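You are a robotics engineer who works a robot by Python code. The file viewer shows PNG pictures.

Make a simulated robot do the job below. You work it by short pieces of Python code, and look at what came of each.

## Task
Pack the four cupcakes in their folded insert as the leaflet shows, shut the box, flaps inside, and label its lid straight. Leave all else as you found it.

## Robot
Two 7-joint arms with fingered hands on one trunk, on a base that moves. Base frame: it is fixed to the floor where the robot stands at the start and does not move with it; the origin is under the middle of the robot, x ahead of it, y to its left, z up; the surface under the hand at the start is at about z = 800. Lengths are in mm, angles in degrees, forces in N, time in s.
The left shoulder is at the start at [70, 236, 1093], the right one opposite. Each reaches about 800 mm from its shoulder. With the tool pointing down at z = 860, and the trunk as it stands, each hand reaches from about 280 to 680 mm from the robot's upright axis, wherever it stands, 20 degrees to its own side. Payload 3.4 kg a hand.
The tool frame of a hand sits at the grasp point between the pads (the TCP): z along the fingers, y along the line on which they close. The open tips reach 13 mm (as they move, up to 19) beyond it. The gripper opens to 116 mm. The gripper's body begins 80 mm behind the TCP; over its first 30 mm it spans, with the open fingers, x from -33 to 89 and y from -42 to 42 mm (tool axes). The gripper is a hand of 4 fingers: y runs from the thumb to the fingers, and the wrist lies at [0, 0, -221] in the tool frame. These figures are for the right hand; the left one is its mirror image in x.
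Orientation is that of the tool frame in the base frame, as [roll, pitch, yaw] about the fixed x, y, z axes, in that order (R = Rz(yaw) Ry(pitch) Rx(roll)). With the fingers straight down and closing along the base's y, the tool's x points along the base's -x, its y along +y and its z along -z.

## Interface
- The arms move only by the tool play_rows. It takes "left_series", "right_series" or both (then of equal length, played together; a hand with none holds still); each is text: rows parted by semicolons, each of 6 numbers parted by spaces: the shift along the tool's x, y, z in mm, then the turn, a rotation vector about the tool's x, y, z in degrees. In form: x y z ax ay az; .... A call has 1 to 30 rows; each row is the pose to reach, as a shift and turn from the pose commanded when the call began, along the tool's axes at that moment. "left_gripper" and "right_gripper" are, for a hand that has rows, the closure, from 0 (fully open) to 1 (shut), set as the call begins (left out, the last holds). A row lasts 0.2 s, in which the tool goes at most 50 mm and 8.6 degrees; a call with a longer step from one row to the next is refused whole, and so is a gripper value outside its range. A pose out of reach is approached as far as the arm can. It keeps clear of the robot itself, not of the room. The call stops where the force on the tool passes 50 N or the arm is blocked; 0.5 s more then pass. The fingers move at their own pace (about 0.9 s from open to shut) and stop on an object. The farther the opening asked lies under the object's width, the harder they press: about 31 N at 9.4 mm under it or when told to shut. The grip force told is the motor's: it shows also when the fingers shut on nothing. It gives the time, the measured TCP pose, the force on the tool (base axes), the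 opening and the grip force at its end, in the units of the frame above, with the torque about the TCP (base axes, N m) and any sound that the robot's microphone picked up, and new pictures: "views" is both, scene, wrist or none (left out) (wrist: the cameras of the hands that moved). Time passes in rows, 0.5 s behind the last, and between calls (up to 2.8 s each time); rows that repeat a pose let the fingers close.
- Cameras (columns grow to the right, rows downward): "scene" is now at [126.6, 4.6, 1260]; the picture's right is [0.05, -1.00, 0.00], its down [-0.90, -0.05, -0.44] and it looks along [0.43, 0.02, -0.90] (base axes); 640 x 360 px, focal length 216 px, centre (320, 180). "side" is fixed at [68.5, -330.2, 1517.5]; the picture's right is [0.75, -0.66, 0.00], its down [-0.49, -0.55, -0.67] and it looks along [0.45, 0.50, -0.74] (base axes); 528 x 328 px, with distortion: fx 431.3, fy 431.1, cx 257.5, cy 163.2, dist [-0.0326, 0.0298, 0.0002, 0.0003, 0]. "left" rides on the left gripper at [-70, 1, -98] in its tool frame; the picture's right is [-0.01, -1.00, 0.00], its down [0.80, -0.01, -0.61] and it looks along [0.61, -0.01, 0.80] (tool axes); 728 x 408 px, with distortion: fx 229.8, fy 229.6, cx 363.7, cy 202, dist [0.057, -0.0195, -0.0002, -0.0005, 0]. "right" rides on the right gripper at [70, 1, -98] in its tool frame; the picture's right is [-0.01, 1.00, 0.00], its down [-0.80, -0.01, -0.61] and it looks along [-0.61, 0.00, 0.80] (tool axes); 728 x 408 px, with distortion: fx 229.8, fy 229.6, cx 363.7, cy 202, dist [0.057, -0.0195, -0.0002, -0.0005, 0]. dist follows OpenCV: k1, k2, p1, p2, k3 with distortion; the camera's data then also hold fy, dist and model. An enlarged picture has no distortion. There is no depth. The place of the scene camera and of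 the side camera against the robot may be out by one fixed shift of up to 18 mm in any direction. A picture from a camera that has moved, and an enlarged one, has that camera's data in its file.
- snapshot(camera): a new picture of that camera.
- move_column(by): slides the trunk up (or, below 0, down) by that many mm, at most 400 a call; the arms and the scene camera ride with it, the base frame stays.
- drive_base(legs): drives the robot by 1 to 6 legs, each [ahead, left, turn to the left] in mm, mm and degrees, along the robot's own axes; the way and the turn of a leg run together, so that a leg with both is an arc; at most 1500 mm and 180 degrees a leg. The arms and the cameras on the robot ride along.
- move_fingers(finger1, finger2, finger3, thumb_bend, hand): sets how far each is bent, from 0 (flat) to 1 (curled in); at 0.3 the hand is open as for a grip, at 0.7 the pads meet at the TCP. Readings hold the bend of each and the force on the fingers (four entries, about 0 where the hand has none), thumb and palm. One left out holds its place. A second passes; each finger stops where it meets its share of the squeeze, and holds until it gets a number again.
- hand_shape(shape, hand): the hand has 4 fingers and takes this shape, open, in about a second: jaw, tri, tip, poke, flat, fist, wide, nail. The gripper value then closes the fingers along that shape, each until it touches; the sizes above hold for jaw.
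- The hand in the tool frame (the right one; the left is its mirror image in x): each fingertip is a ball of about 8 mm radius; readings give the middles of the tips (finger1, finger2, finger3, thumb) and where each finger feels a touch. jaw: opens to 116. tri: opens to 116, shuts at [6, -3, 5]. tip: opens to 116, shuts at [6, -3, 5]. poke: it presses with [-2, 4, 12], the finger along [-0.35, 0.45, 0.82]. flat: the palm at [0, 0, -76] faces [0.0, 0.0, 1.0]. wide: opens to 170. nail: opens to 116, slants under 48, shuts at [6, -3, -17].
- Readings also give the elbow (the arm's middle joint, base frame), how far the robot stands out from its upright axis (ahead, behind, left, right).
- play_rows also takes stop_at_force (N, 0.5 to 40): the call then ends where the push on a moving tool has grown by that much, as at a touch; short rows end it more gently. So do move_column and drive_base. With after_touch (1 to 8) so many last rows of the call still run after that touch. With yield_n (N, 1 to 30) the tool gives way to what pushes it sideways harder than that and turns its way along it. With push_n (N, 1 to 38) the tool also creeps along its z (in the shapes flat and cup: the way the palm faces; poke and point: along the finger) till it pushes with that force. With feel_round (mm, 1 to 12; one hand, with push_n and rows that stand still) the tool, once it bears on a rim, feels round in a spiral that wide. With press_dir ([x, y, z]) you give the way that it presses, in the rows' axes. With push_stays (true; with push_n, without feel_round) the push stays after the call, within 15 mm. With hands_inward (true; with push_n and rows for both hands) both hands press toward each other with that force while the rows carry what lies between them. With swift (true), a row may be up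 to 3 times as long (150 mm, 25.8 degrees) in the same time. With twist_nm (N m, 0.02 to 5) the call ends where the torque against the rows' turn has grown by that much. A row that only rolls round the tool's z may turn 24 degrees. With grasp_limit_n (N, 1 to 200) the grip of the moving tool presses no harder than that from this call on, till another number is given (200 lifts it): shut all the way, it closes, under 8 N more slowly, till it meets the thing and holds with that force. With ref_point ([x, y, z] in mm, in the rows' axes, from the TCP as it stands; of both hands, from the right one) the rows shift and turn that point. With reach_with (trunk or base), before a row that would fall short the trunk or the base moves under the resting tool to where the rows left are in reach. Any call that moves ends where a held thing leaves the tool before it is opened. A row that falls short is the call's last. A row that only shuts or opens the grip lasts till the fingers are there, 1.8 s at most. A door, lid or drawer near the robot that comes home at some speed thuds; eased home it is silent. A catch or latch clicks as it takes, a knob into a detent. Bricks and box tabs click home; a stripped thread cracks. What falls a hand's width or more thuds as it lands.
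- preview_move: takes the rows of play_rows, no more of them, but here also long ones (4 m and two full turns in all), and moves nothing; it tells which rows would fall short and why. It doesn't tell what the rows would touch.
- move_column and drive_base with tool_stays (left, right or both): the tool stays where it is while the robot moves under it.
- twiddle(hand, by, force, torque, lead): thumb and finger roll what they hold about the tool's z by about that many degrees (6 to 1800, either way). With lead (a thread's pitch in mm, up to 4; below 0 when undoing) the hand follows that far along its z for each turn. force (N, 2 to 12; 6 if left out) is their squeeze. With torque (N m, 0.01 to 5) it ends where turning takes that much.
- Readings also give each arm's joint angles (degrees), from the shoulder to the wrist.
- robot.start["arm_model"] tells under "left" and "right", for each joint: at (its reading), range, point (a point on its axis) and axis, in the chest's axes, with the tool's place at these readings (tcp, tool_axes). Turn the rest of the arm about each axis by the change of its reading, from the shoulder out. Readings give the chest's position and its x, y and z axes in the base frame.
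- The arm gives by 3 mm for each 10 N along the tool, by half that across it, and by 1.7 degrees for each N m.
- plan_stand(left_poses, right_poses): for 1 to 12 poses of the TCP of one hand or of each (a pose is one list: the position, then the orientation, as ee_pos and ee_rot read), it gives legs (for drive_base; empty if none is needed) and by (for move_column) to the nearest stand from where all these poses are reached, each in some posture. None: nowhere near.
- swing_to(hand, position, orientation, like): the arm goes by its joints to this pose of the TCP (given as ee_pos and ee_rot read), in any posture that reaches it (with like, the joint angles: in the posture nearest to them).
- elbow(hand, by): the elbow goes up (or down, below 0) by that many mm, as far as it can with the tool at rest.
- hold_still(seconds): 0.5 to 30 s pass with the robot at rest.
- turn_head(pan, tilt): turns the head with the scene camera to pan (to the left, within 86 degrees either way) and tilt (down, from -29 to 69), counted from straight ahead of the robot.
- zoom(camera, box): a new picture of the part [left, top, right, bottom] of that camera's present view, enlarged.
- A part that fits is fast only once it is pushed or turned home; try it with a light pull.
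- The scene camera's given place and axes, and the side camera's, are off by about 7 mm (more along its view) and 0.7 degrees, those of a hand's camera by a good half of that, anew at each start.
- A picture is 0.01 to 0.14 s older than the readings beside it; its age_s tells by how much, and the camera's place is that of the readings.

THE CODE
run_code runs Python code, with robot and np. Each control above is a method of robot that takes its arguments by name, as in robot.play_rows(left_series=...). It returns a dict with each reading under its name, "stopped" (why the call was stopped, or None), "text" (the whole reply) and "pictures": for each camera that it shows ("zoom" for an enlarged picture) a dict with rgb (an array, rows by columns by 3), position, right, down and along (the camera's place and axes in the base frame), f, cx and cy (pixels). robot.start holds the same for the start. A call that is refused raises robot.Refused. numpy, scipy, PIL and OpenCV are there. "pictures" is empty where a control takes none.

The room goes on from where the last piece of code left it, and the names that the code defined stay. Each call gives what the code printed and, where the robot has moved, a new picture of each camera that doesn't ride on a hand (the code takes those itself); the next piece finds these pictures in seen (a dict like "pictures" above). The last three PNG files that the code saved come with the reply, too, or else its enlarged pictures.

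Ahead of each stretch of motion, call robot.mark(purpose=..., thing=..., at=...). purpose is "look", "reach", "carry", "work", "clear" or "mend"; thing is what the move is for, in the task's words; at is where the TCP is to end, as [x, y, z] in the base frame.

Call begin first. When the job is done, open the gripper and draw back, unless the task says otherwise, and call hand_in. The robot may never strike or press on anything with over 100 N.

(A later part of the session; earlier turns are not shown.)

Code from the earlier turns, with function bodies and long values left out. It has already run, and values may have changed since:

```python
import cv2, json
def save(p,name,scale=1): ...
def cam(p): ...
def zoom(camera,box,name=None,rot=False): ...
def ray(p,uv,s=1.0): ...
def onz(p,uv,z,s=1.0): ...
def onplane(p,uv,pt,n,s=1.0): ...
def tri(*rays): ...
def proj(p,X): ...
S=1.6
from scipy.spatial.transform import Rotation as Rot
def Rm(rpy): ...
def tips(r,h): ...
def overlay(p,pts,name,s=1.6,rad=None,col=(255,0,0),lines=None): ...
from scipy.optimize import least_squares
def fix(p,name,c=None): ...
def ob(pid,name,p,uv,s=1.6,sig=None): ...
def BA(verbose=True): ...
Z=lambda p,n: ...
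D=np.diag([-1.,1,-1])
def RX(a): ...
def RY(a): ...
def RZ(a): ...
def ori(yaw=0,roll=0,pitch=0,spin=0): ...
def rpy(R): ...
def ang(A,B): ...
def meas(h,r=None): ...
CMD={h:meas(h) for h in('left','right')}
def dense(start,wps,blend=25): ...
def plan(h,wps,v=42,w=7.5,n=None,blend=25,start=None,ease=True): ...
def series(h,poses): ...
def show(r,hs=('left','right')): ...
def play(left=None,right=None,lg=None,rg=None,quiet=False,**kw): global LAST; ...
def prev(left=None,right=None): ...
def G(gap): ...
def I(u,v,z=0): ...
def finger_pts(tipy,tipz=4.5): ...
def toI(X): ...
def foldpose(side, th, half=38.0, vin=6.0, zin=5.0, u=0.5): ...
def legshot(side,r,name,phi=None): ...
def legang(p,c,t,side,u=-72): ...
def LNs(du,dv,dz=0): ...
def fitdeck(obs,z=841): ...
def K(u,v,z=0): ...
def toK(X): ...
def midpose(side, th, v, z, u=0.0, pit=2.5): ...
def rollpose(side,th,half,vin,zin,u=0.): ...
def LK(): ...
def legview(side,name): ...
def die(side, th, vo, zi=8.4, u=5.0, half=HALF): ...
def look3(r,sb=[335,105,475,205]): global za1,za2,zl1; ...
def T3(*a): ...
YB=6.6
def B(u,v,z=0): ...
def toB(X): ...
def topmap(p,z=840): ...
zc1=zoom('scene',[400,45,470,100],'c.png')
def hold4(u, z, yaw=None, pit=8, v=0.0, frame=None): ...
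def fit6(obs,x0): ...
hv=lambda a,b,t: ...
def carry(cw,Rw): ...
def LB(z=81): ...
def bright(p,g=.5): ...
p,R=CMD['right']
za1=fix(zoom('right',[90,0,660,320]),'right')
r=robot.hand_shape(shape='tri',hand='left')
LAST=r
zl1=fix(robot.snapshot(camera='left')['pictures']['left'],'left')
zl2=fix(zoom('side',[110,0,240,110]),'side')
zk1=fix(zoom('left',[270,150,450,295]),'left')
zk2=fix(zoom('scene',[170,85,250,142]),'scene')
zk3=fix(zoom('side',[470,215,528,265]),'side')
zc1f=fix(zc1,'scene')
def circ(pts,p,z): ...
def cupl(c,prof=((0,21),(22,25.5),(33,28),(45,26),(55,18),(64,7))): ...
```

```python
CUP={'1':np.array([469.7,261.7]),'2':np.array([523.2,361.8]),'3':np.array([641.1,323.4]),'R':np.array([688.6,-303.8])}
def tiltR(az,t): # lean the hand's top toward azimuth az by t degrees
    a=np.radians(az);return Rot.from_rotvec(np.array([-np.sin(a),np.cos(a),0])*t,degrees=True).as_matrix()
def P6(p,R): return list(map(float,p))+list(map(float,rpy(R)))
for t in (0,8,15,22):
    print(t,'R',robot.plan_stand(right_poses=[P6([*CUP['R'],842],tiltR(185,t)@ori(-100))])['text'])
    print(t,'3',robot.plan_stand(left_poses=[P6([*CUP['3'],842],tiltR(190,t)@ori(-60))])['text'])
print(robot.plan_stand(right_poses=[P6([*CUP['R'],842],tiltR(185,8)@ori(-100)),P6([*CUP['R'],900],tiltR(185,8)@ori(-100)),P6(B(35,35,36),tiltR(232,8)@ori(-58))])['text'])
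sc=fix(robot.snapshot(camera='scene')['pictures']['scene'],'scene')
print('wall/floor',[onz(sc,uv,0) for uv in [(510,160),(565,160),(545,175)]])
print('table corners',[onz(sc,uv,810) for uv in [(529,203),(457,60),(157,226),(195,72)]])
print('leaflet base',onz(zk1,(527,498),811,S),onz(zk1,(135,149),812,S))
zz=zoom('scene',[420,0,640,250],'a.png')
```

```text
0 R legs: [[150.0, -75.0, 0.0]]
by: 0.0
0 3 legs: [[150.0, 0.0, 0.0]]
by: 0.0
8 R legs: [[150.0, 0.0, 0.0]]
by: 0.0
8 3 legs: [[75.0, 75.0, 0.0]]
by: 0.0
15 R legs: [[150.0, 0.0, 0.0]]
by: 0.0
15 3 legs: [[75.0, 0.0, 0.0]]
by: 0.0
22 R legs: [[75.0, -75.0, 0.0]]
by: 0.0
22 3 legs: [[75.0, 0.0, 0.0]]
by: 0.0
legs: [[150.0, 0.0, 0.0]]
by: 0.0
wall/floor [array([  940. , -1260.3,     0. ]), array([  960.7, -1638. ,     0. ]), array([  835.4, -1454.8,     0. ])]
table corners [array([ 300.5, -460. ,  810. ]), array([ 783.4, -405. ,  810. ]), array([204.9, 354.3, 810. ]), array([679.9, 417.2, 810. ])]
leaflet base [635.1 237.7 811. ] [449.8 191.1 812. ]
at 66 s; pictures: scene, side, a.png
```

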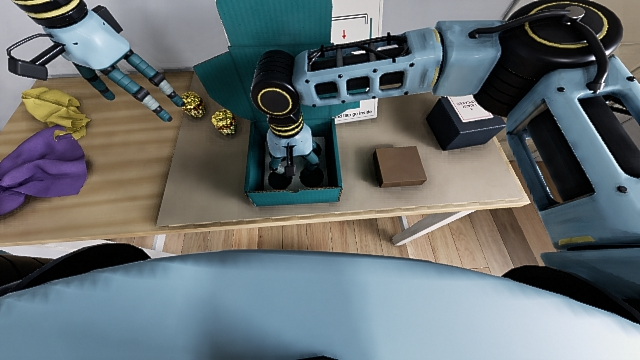

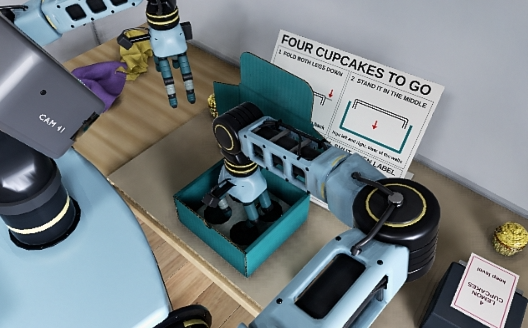

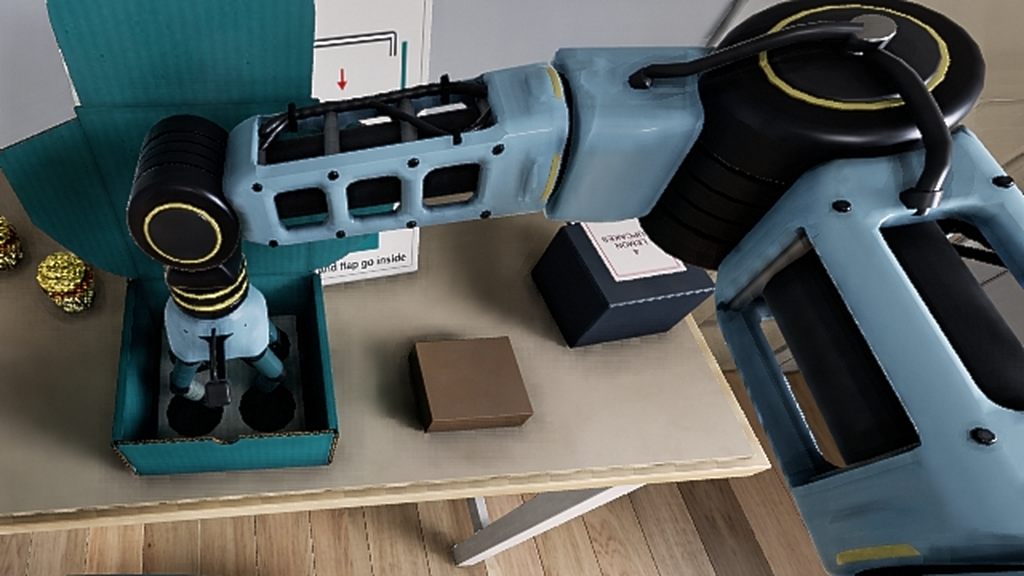

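```python
for t in (8,14,20):
    print('--- R tilt',t); prev(right=[(np.array([380.,-100,960]),ori(0)),(np.array([600.,-290,940]),tiltR(185,t)@ori(-100)),(np.array([*CUP['R'],842]),tiltR(185,t)@ori(-100))])
for t in (0,8):
    print('--- 3 tilt',t); prev(left=[(np.array([560.,330,940]),tiltR(190,t)@ori(40)),(np.array([*CUP['3'],900]),tiltR(190,t)@ori(-60)),(np.array([*CUP['3'],842]),tiltR(190,t)@ori(-60))])
```

```text
--- R tilt 8
right hand would fall short: row 3 (row 3: the arm is stretched; short by 18.0 mm and 0.0 degrees; no clear posture reaches the last pose from here; it does with the base 100.0 mm ahead and 0.0 to the left; it does with the tool turned by [-3.0, -15.0, -1.0] degrees about the base axes; with reach_with the robot looks for a place from which the rows are in reach)
right fingertips at the last pose, as now bent (base frame): [[712.0, -289.0, 842.0], [707.0, -326.0, 840.0], [669.0, -320.0, 835.0], [675.0, -282.0, 837.0]]
--- R tilt 14
every row is in reach
right fingertips at the last pose, as now bent (base frame): [[712.0, -289.0, 844.0], [707.0, -326.0, 841.0], [669.0, -320.0, 833.0], [676.0, -282.0, 835.0]]
--- R tilt 20
every row is in reach
right fingertips at the last pose, as now bent (base frame): [[712.0, -289.0, 847.0], [707.0, -326.0, 843.0], [671.0, -319.0, 831.0], [677.0, -282.0, 834.0]]
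--- 3 tilt 0
every row is in reach
left fingertips at the last pose, as now bent (base frame): [[707.0, 339.0, 839.0], [688.0, 372.0, 839.0], [575.0, 307.0, 838.0], [593.0, 273.0, 838.0]]
--- 3 tilt 8
every row is in reach
left fingertips at the last pose, as now bent (base frame): [[707.0, 339.0, 848.0], [688.0, 372.0, 846.0], [576.0, 307.0, 829.0], [595.0, 274.0, 830.0]]
at 66 s; pictures: scene, side
```

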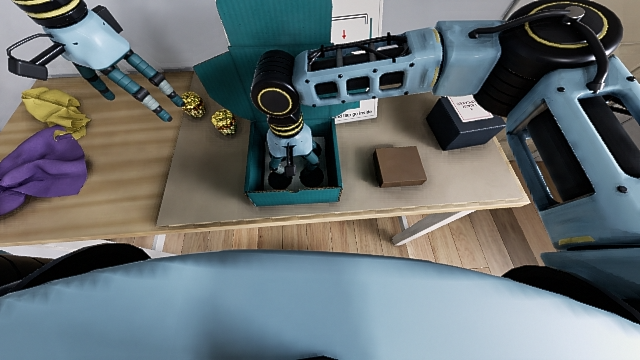

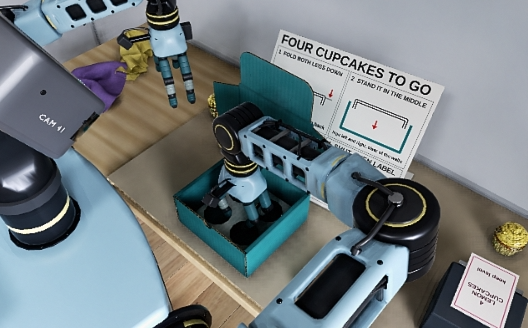

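```python
CMD['left']=meas('left')
robot.mark(purpose='reach',thing='cupcake',at=[470,262,843])
hov=(np.array([468.,298,915]),tiltR(90,5)@ori(185))
r=play(left=plan('left',[hov],v=30),lg=G(60))
print(r['left_fingertips'],r['left_bend'])
zl1=fix(robot.snapshot(camera='left')['pictures']['left'],'left');overlay(zl1,tips(r,'left'),'a.png',rad=8,lines=cupl(CUP['1'],((0,20.5),(30,27.5)))+cupl(CUP['2'],((0,20.5),(30,27.5)))+cupl(CUP['3'],((0,20.5),(30,27.5))))
zl2=fix(zoom('side',[150,30,270,150]),'side');overlay(zl2,tips(r,'left'),'b.png',rad=8)
zl3=fix(zoom('scene',[110,20,270,145]),'scene');overlay(zl3,tips(r,'left'),'c.png',rad=8)
```

```text
t 67.4 stopped: None
  left pos [468.4, 299.4, 915.3] rot [175.2, 0.7, 5.0] F [0.2, 0.0, -0.2] gap 60.7 grip 0.2 ff [0.0, 0.0, 0.1, 0.1, 0.1, 0.0] | err [0.4 1.4 0.3] 0.3
    q [83.7, 65.4, -74.4, 102.7, -86.5, 97.3, 132.6] elbow [210.1, 472.8, 1085.6]
  extra: ["left joints allow a turn about the tool's z of: [300.0, -40.0]"]
[[-19.5, 38.2, 5.2], [18.9, 37.9, 5.2], [18.7, -37.8, 5.1], [-18.8, -38.4, 5.4]] [0.5, 0.49, 0.49, 0.49]
at 67 s; pictures: scene, side, a.png, b.png, c.png
```

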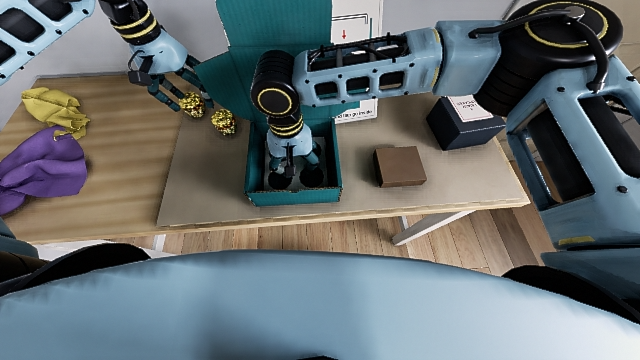

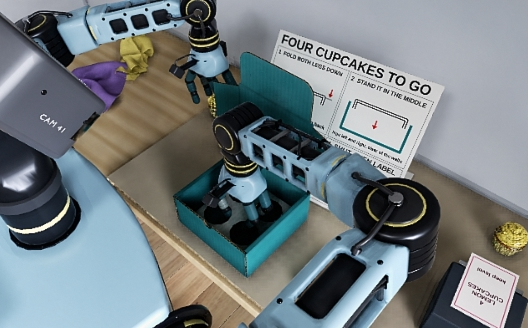

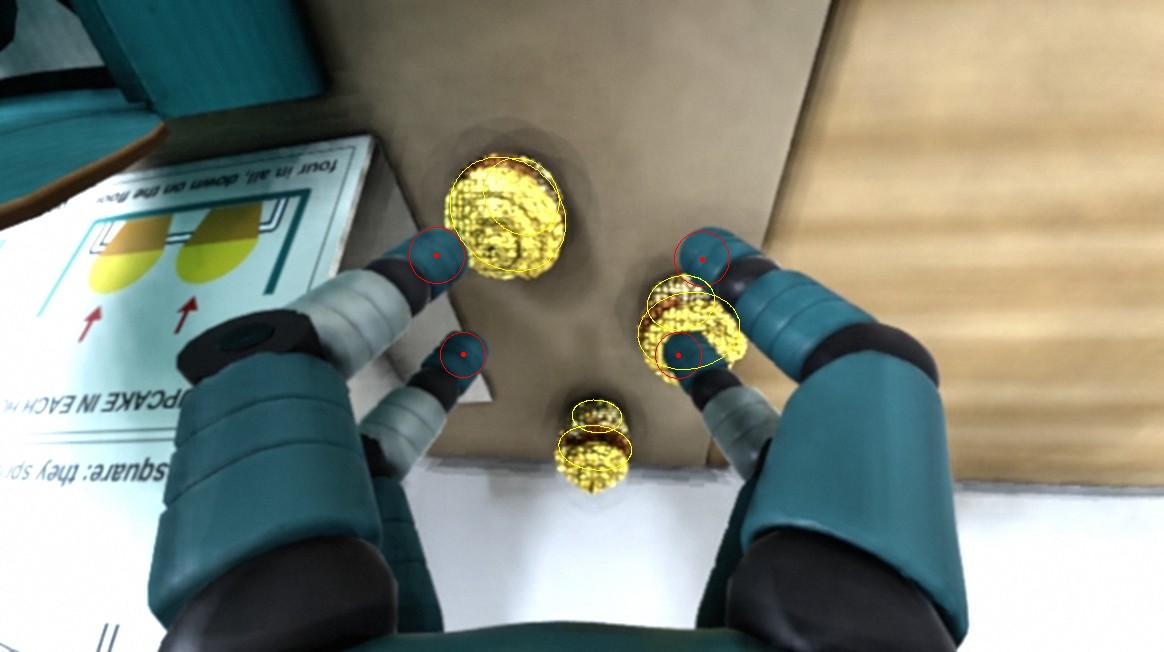

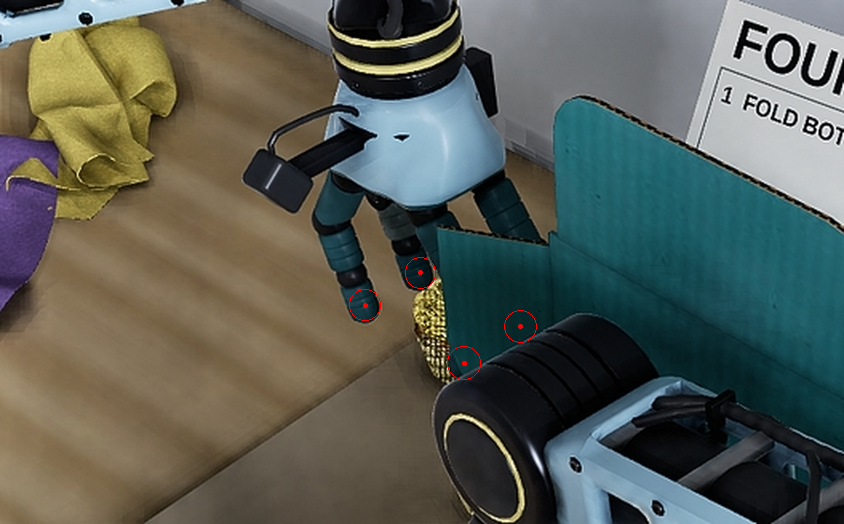

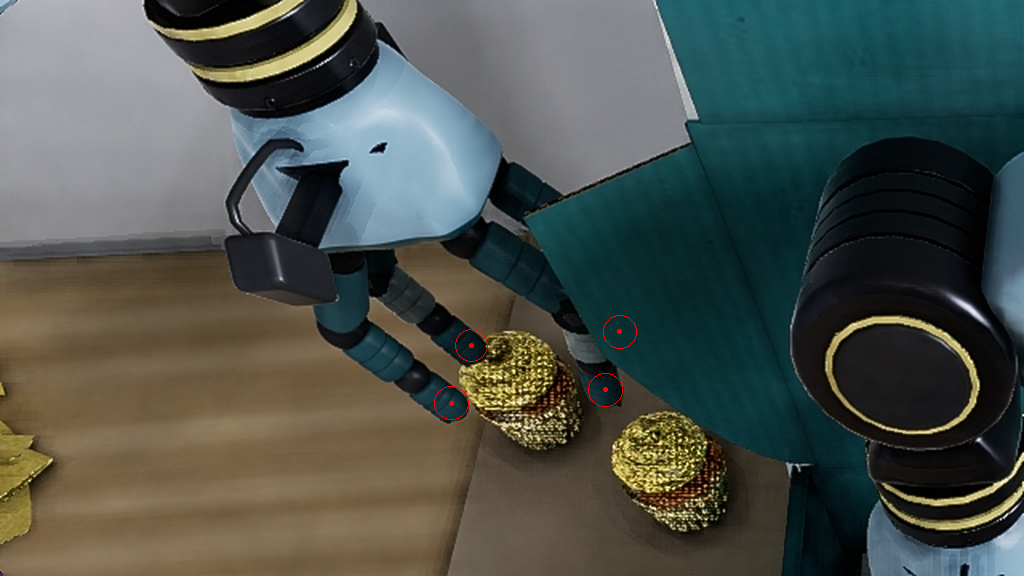

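```python
CMD['left']=meas('left')
c1=np.array([*CUP['1'],842.5])
pl=plan('left',[(c1+[0,11,42],tiltR(90,2)@ori(190),15),(c1+[0,0,8],ori(190),4),(c1,ori(190))],v=14)
p,R=CMD['right'];R0=RZ(YB)@RY(1.5)@D
pr=[(p,RZ(-1.5)@R),(p+[-.5,0,2],R0)]
CRh=(np.array([625.,-296,935]),tiltR(178,16)@ori(-2))
pr+=plan('right',[(p+[-.5,0,45],R0,15),(p+[-5,-5,118],R0,35),(np.array([385.,-130,965]),tiltR(180,4)@ori(4),60),(np.array([540.,-265,965]),tiltR(178,14)@ori(0),50),CRh],v=44,start=pr[-1])
print(len(pl),len(pr));prev(right=pr)
print([np.round(q[0]).tolist() for q in pr])
```

```text
8 18
every row is in reach
right fingertips at the last pose, as now bent (base frame): [[610.0, -277.0, 926.0], [646.0, -277.0, 936.0], [645.0, -316.0, 937.0], [608.0, -315.0, 926.0]]
[[356.0, 71.0, 828.0], [356.0, 71.0, 830.0], [356.0, 71.0, 847.0], [355.0, 70.0, 880.0], [353.0, 66.0, 922.0], [356.0, 37.0, 948.0], [363.0, -5.0, 953.0], [371.0, -46.0, 957.0], [378.0, -87.0, 961.0], [394.0, -126.0, 964.0], [420.0, -160.0, 965.0], [451.0, -188.0, 965.0], [483.0, -216.0, 965.0], [515.0, -243.0, 965.0], [550.0, -266.0, 959.0], [587.0, -282.0, 948.0], [614.0, -292.0, 939.0], [625.0, -296.0, 935.0]]
at 67 s; pictures: scene, side
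```

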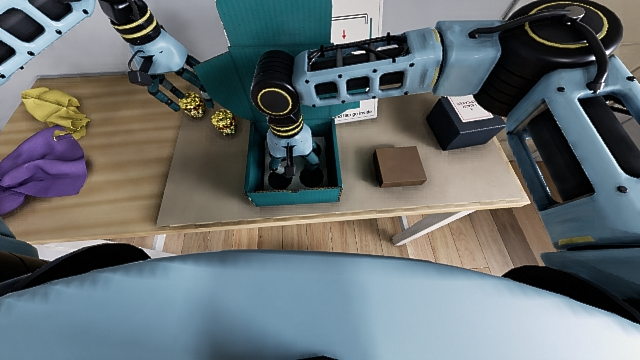

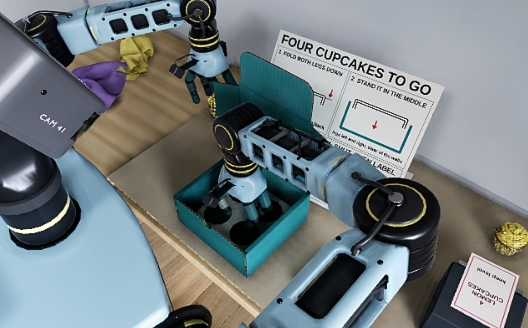

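```python
pr=[(p,RZ(-1.5)@R),(p+[0,0,1.5],RZ(-2.7)@R),(p+[0,0,6],RZ(-3)@R)]
pr+=plan('right',[(p+[0,0,30],R0,10),(p+[-3,-2,100],R0)],v=26,start=pr[-1])
robot.mark(purpose='clear',thing='insert (right hand); the left hand reaches for the first cupcake',at=(p+[-3,-2,100]).round().tolist())
r=play(left=pl,right=pr,rg=G(52))
print(tips(r,'left')-[*CUP['1'],810])
zl1=fix(zoom('left',[160,60,570,290]),'left');overlay(zl1,tips(r,'left'),'a.png',rad=8,lines=cupl(CUP['1'],((0,20.5),(30,27.5))))
za1=fix(zoom('right',[160,0,570,240]),'right');overlay(bright(za1),None,'b.png',lines=[[B(u,v,24.2) for u,v in((74.5,71),(74.5,-69),(-69.5,-69),(-69.5,71),(74.5,71))]]+LB())
zl3=fix(zoom('scene',[150,50,290,150]),'scene');overlay(zl3,tips(r,'left'),'c.png',rad=8)
```

```text
t 69.5 stopped: None
  left pos [469.3, 261.9, 840.3] rot [179.5, -0.4, 9.9] F [0.0, -0.4, 0.4] gap 60.7 grip 0.1 ff [0.0, 0.0, 0.1, 0.0, 0.0, 0.0] | err [-0.4  0.2 -2.2] 0.6
    q [77.5, 59.3, -79.6, 105.3, -96.6, 90.8, 145.2] elbow [230.7, 455.7, 1060.6]
  right pos [355.4, 69.5, 929.6] rot [179.9, -1.7, -173.4] F [0.0, 0.1, 0.0] gap 52.1 grip 0.0 ff [0.1, 0.0, 0.0, 0.1, 0.0, 0.0] | err [2.  0.9 1.9] 0.2
    q [103.1, 6.0, -91.0, 97.9, 104.4, -88.7, -5.1] elbow [338.9, -235.8, 1153.4]
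  extra: ["left joints allow a turn about the tool's z of: [310.0, -20.0]", "right joints allow a turn about the tool's z of: [210.0, -160.0]"]
[[-13.  -40.8  25.3]
 [ 24.8 -33.9  25.6]
 [ 11.6  40.6  25. ]
 [-25.5  34.8  24.4]]
at 70 s; pictures: scene, side, a.png, b.png, c.png
```

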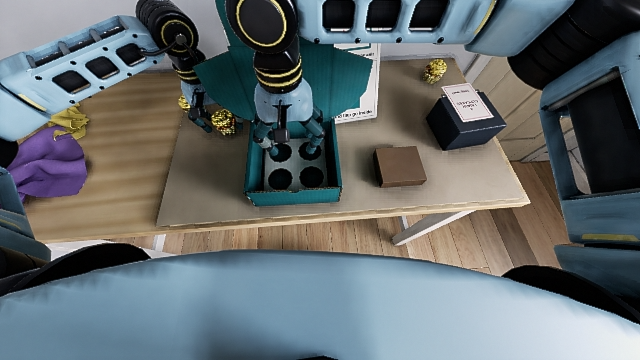

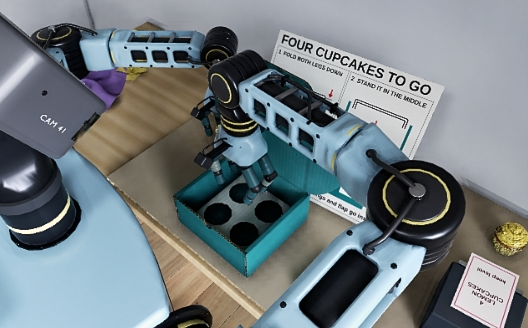

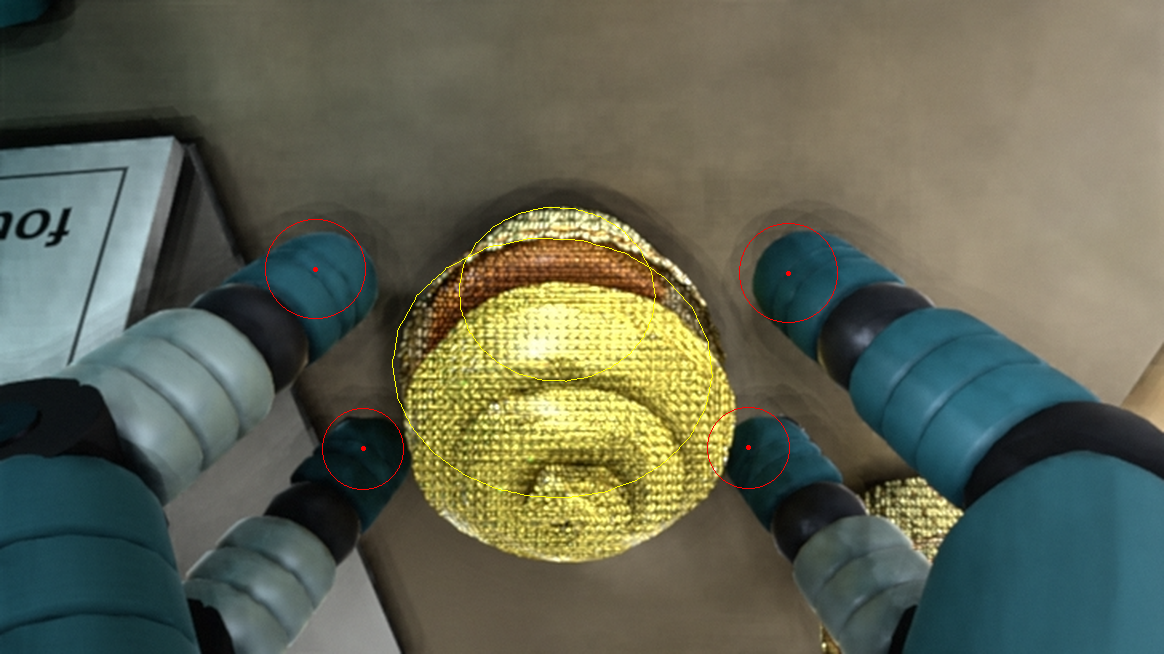

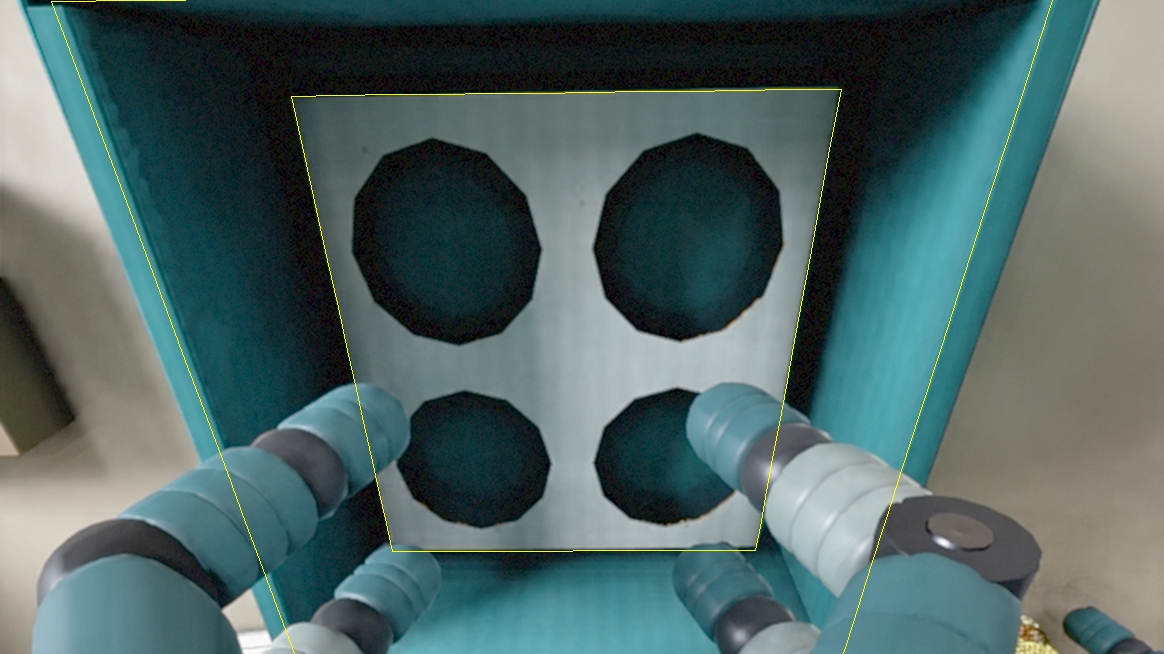

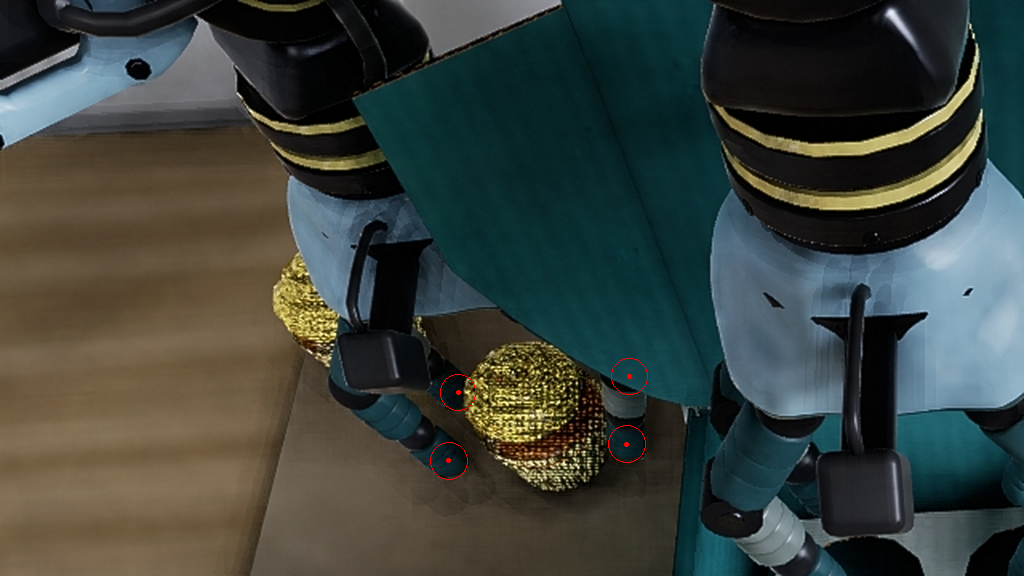

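```python
HOLE={'RL':(37.5,36.),'RR':(37.5,-34.),'FL':(-32.5,36.),'FR':(-32.5,-34.)}
pr=plan('right',[(np.array([358.,20,955]),R0,30),(np.array([385.,-130,965]),tiltR(180,4)@ori(4),60),(np.array([540.,-265,965]),tiltR(178,14)@ori(0),50),CRh],v=44)
pl=[(c1+[0,0,2.2],ori(190))]*len(pr)
robot.mark(purpose='reach',thing='cupcakes',at=[*CUP['R'].round().tolist(),842])
r=play(left=pl,right=pr,lg=1.0,rg=G(60),grasp_limit_n=4)
print(tips(r,'left')-[*CUP['1'],810],r['left_fingertips'])
zl1=fix(zoom('left',[160,60,570,290]),'left');overlay(zl1,tips(r,'left'),'a.png',rad=8,lines=cupl(CUP['1'],((0,20.5),(30,27.5))))
za1=fix(zoom('right',[130,20,600,290]),'right');overlay(za1,tips(r,'right'),'b.png',rad=8,lines=cupl(CUP['R'],((0,20.5),(30,27.5))))
```

```text
t 72.9 stopped: None
  left pos [469.5, 261.4, 844.1] rot [179.5, -0.5, 9.9] F [0.3, -0.8, 0.7] gap 36.6 grip 3.2 ff [1.2, 1.2, 1.5, 0.1, 1.2, 0.1] | err [-0.2 -0.3 -0.6] 0.7
    q [79.9, 59.7, -82.0, 105.5, -95.5, 90.0, 145.3] elbow [227.2, 456.7, 1064.6]
  right pos [624.1, -294.2, 933.3] rot [179.8, 15.7, 177.7] F [1.4, -0.4, 0.5] gap 59.3 grip 0.1 ff [0.0, 0.1, 0.1, 0.0, 0.1, 0.0] | err [-0.9  1.8 -1.7] 0.4
    q [98.9, 45.3, -93.6, 73.3, 87.4, -80.5, -59.5] elbow [282.8, -408.6, 1120.4]
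  extra: ['left_touch: [[-15.5, 19.9, 3.8], [15.2, 20.7, 3.9], [15.9, -20.4, 3.2], [-16.4, -19.7, 2.7]]', "left joints allow a turn about the tool's z of: [310.0, -20.0]", "right joints allow a turn about the tool's z of: [230.0, -110.0]"]
[[-14.6 -29.2  30.4]
 [ 23.5 -23.   28.7]
 [ 13.6  27.9  30.4]
 [-23.4  21.9  29.3]] [[-19.2, 26.0, 3.8], [19.4, 26.4, 5.8], [18.4, -25.4, 3.6], [-19.1, -25.9, 4.4]]
at 73 s; pictures: scene, side, a.png, b.png
```

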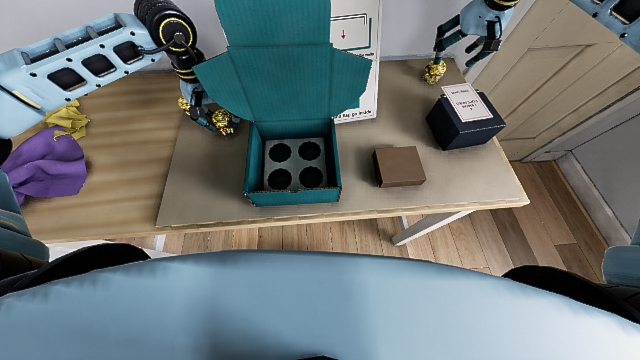

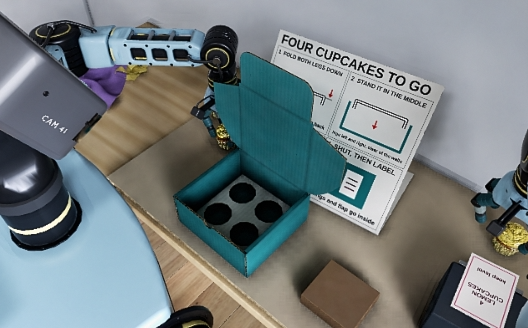

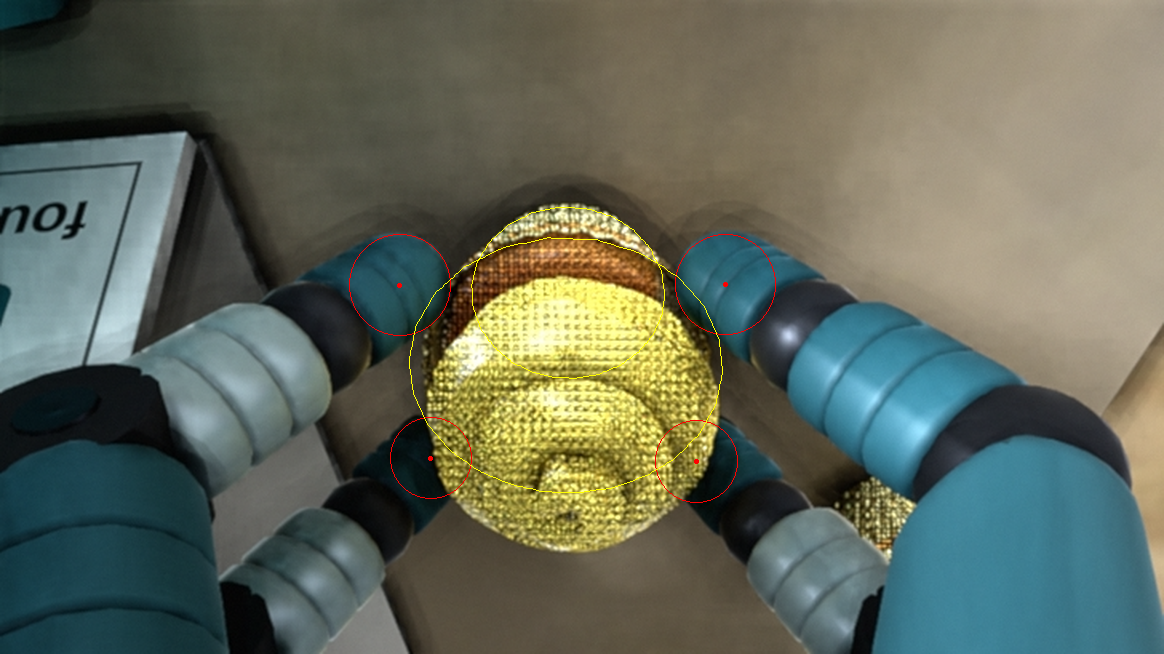

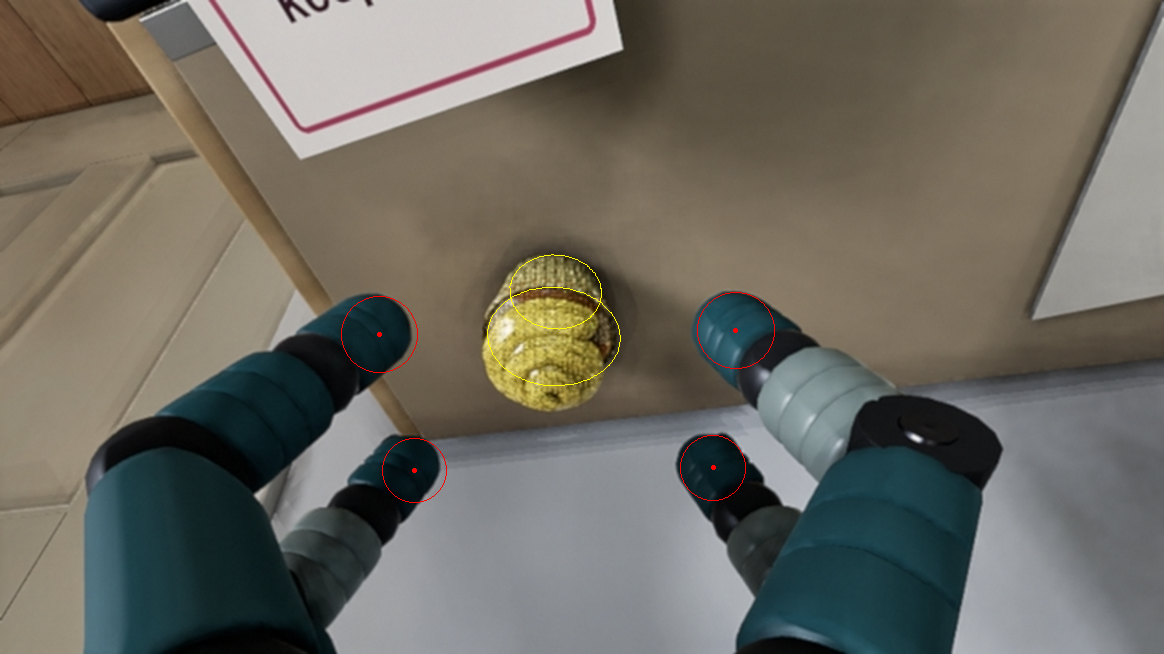

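```python
def place(hole,R,lean_az,lean,dz=0.,zg=None):
    # TCP pose that has the fingertips' middle over the hole, shifted so the leaning cup is centred at deck level
    a=np.radians(lean_az);g=B(*HOLE[hole],0);low=min((R@np.array([x,y,0]))[2] for x in(-19,19) for y in(-26,26))
    z=(33.7-low if zg is None else zg)+dz
    g=g+np.array([np.cos(a),np.sin(a),0])*(z-24.2)*np.tan(np.radians(lean))+[0,0,z]
    return (g-R@np.array([0,0,4.5]),R)
CMD['left']=meas('left');CMD['right']=meas('right')
azRL=YB+255;RRL=tiltR(azRL,11.5)@ori(179)
fin=place('RL',RRL,azRL,11.5);print(fin[0],toB(fin[0]))
p,R=CMD['left']
wl=[(p+[0,2,14],R,6),(np.array([464.,288,888]),ori(188),18),(np.array([440.,324,926]),ori(186),25),(np.array([372.,314,944]),ori(182),35),(np.array([345.,200,948]),tiltR(azRL,5)@ori(179),40),(fin[0]+[0,0,82],RRL)]
pl=plan('left',wl,v=32)
RCR=tiltR(176,15.5)@ori(-4);gR=np.array([688.6,-304.3,839.5]);tR=gR-RCR@np.array([0,0,4.5])
pr=plan('right',[(tR+[-22,0,48],RCR,20),(tR,RCR)],v=20)
print(len(pl),len(pr));prev(left=pl+[fin],right=pr+[pr[-1]]*(len(pl)+1-len(pr)))
```

```text
[388.  105.9 853.7] [[36.5 32.2 43.7]]
14 8
every row is in reach
left fingertips at the last pose, as now bent (base frame): [[369.0, 81.0, 844.0], [407.0, 81.0, 844.0], [408.0, 131.0, 856.0], [370.0, 132.0, 855.0]]
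right fingertips at the last pose, as now bent (base frame): [[675.0, -268.0, 837.0], [712.0, -271.0, 848.0], [707.0, -346.0, 848.0], [670.0, -343.0, 838.0]]
at 73 s; pictures: scene, side
```

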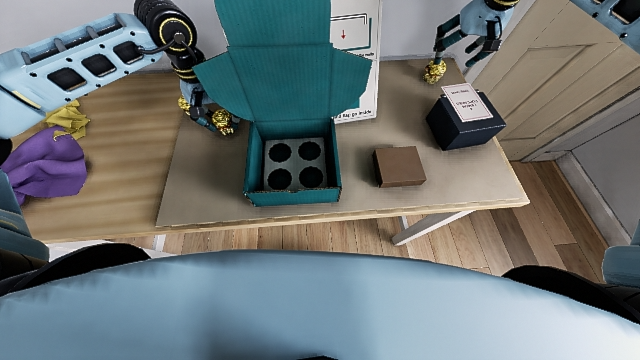

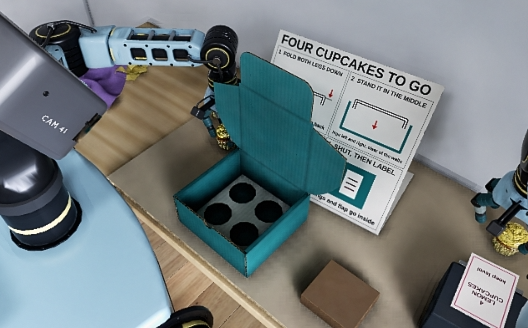

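```python
robot.mark(purpose='carry',thing='first cupcake',at=fin[0].round().tolist())
r=play(left=pl,right=pr)
print(r['left_fingertips'],tips(r,'right')-[*CUP['R'],810])
def LH(z=24.2): return [[B(a+27.8*np.cos(t),b+27.8*np.sin(t),z) for t in np.radians(np.arange(0,361,30))] for a,b in HOLE.values()]
zl1=fix(zoom('left',[130,20,600,290]),'left');overlay(bright(zl1,.7),tips(r,'left'),'a.png',rad=8,lines=LH()+LB())
za1=fix(zoom('right',[160,60,570,290]),'right');overlay(za1,tips(r,'right'),'b.png',rad=8,lines=cupl(CUP['R'],((0,20.5),(30,27.5))))
zl3=fix(zoom('side',[170,90,330,260]),'side');overlay(bright(zl3,.7),tips(r,'left'),'c.png',rad=8,lines=LH())
```

```text
t 76.9 stopped: None
  left pos [387.8, 105.2, 934.5] rot [-168.1, -1.0, -1.2] F [0.1, 0.5, 0.4] gap 36.2 grip 3.5 ff [1.3, 1.3, 1.2, 0.0, 1.1, 0.0] | err [-0.2 -0.7 -1.2] 0.7
    q [107.6, 31.9, -96.5, 114.9, -78.5, 97.9, 170.5] elbow [308.6, 354.7, 1164.2]
  right pos [690.7, -306.8, 846.7] rot [-179.8, 15.7, 176.4] F [0.4, 0.2, 0.0] gap 59.3 grip 0.1 ff [0.0, 0.0, 0.1, 0.0, 0.1, 0.0] | err [ 3.3 -2.6  2.9] 0.4
    q [87.6, 27.4, -92.2, 39.5, 86.5, -71.0, -73.4] elbow [328.2, -336.1, 1079.6]
  extra: ['left_touch: [[-15.1, 20.2, 4.2], [15.7, 19.3, 4.0], [16.2, -20.6, 2.8], [-15.9, -18.7, 3.6]]', "left joints allow a turn about the tool's z of: [340.0, 0.0]", "right joints allow a turn about the tool's z of: [240.0, -90.0]"]
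[[-19.5, 24.6, 3.5], [18.6, 24.4, 4.2], [19.0, -26.2, 5.1], [-18.8, -25.7, 4.1]] [[-12.8  34.6  27.8]
 [ 23.1  32.6  38. ]
 [ 19.  -41.8  38.1]
 [-17.3 -39.9  28.1]]
at 77 s; pictures: scene, side, a.png, b.png, c.png
```

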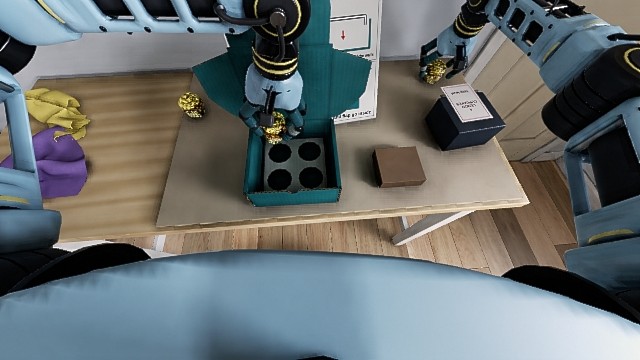

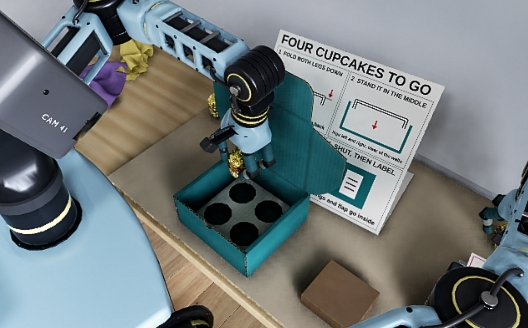

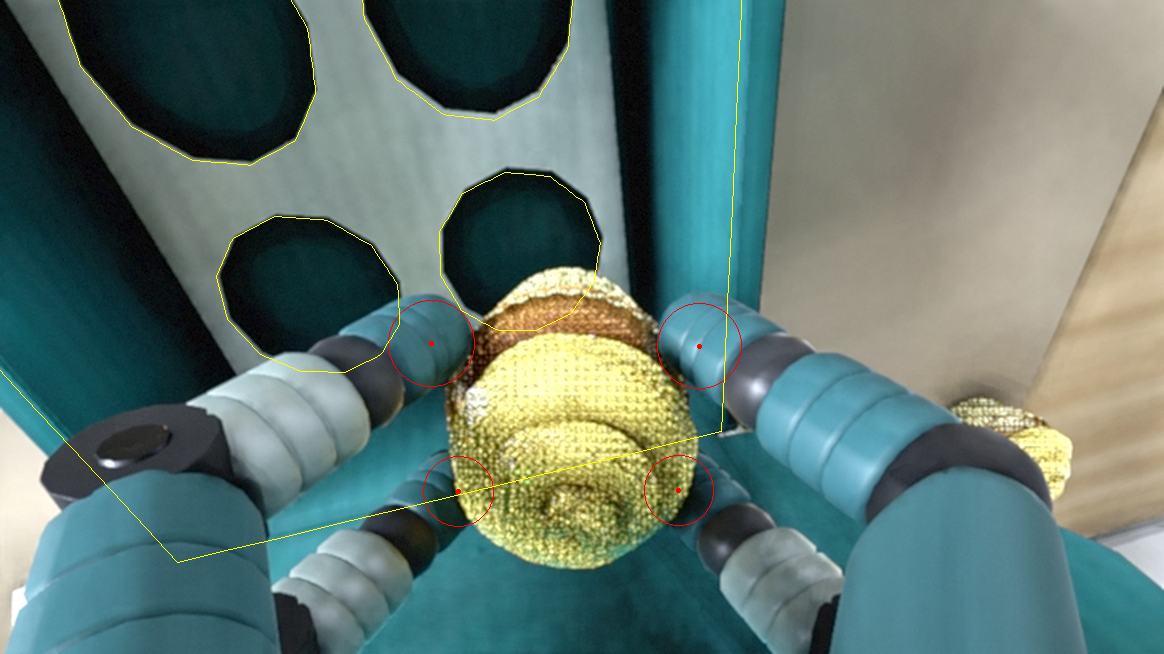

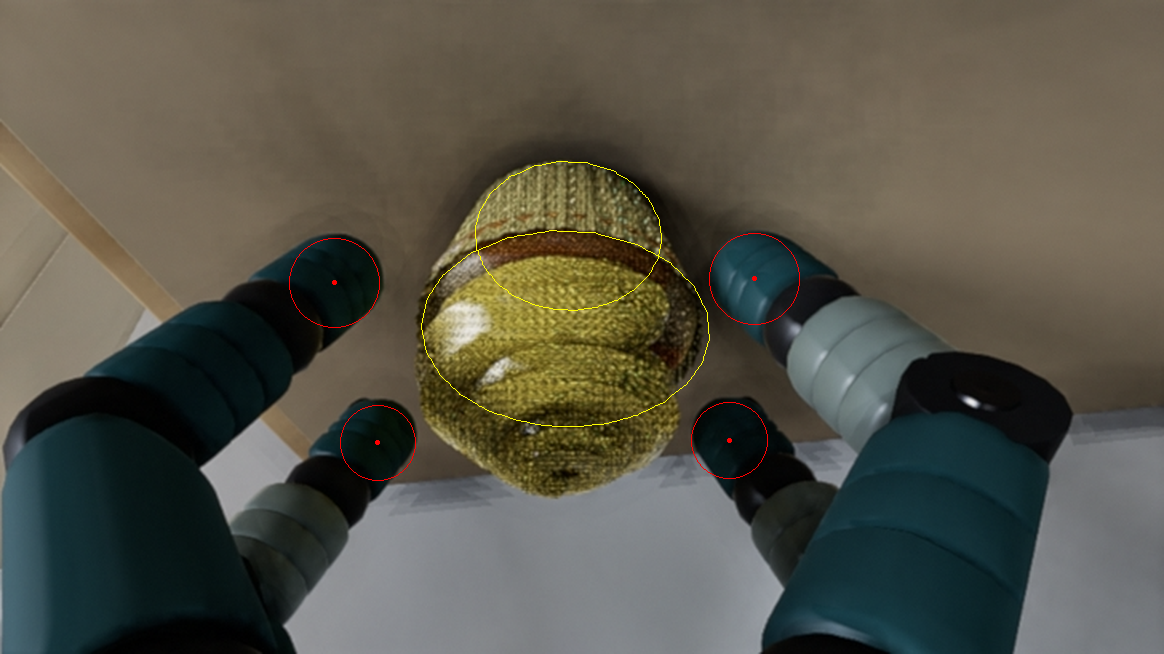

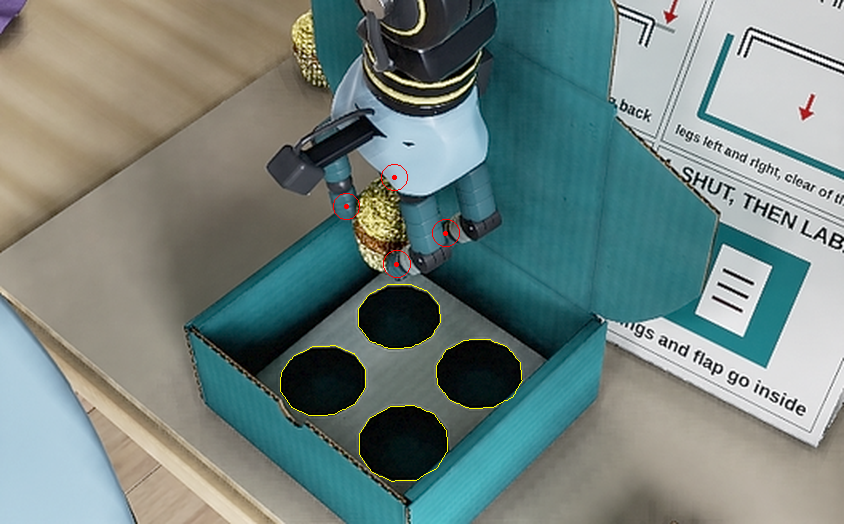

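```python
import re
def sync(h):
    t=robot.preview_move(**{h+'_series':'0 0 0 0 0 0'})['text']
    m=re.search(h+r' fingertips at the last pose.*?: (\[\[.*?\]\])',t);T=np.array(json.loads(m.group(1)))
    R=CMD[h][1];p=T.mean(0)-R@np.array(LAST[h+'_fingertips']).mean(0)
    print('sync',h,'cmd-old',p-CMD[h][0],'meas-cmd',meas(h)[0]-p);CMD[h]=(p,R)
sync('left');sync('right')
pl=plan('left',[(fin[0]+[0,0,22],RRL,8),(fin[0]+[0,.5,1.2],RRL)],v=15)
pr=plan('right',[(tR+[0,.3,0],RCR)],n=3)
r=play(left=pl,right=pr)
print(toB(tips(r,'left')),tips(r,'right')-[*CUP['R'],810])
zl1=fix(zoom('left',[130,20,600,290]),'left');overlay(bright(zl1,.7),tips(r,'left'),'a.png',rad=8,lines=LH()+LB())
zl2=fix(zoom('scene',[235,105,350,205]),'scene');overlay(bright(zl2,.7),tips(r,'left'),'b.png',rad=8,lines=LH())
zl3=fix(zoom('side',[170,120,320,270]),'side');overlay(bright(zl3,.7),tips(r,'left'),'c.png',rad=8,lines=LH())
```

```text
sync left cmd-old [ 1.  -1.2  0. ] meas-cmd [-1.2  0.5 -1.3]
sync right cmd-old [ 2.7 -2.2  2.6] meas-cmd [ 0.6 -0.4  0.2]
t 78.9 stopped: None
  left pos [388.2, 107.1, 854.2] rot [-168.1, -1.0, -1.2] F [0.1, -0.6, -0.5] gap 36.2 grip 3.1 ff [1.3, 1.3, 1.2, 0.0, 1.3, 0.0] | err [ 0.2  0.7 -0.7] 0.7
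    q [99.8, 31.4, -103.4, 116.0, -88.8, 90.6, 172.4] elbow [319.7, 355.8, 1127.9]
  right pos [687.8, -304.5, 843.3] rot [-179.8, 15.7, 176.4] F [0.3, -0.3, -0.1] gap 59.3 grip 0.1 ff [0.0, 0.0, 0.0, 0.1, 0.0, 0.0] | err [ 0.4 -0.6 -0.5] 0.4
    q [87.5, 28.8, -92.4, 42.4, 86.1, -70.8, -71.8] elbow [322.9, -340.9, 1080.3]
  extra: ['left_touch: [[-14.9, 20.0, 4.1], [15.8, 20.0, 4.1], [15.2, -19.8, 2.6], [-15.1, -19.2, 3.3]]', "left joints allow a turn about the tool's z of: [340.0, 0.0]", "right joints allow a turn about the tool's z of: [240.0, -100.0]"]
[[15.2 11.5 34.5]
 [52.2  8.  35.4]
 [59.1 56.8 46.4]
 [21.7 61.6 45.2]] [[-15.7  36.9  24.4]
 [ 20.2  34.9  34.6]
 [ 16.1 -39.5  34.7]
 [-20.2 -37.6  24.7]]
at 79 s; pictures: scene, side, a.png, b.png, c.png
```

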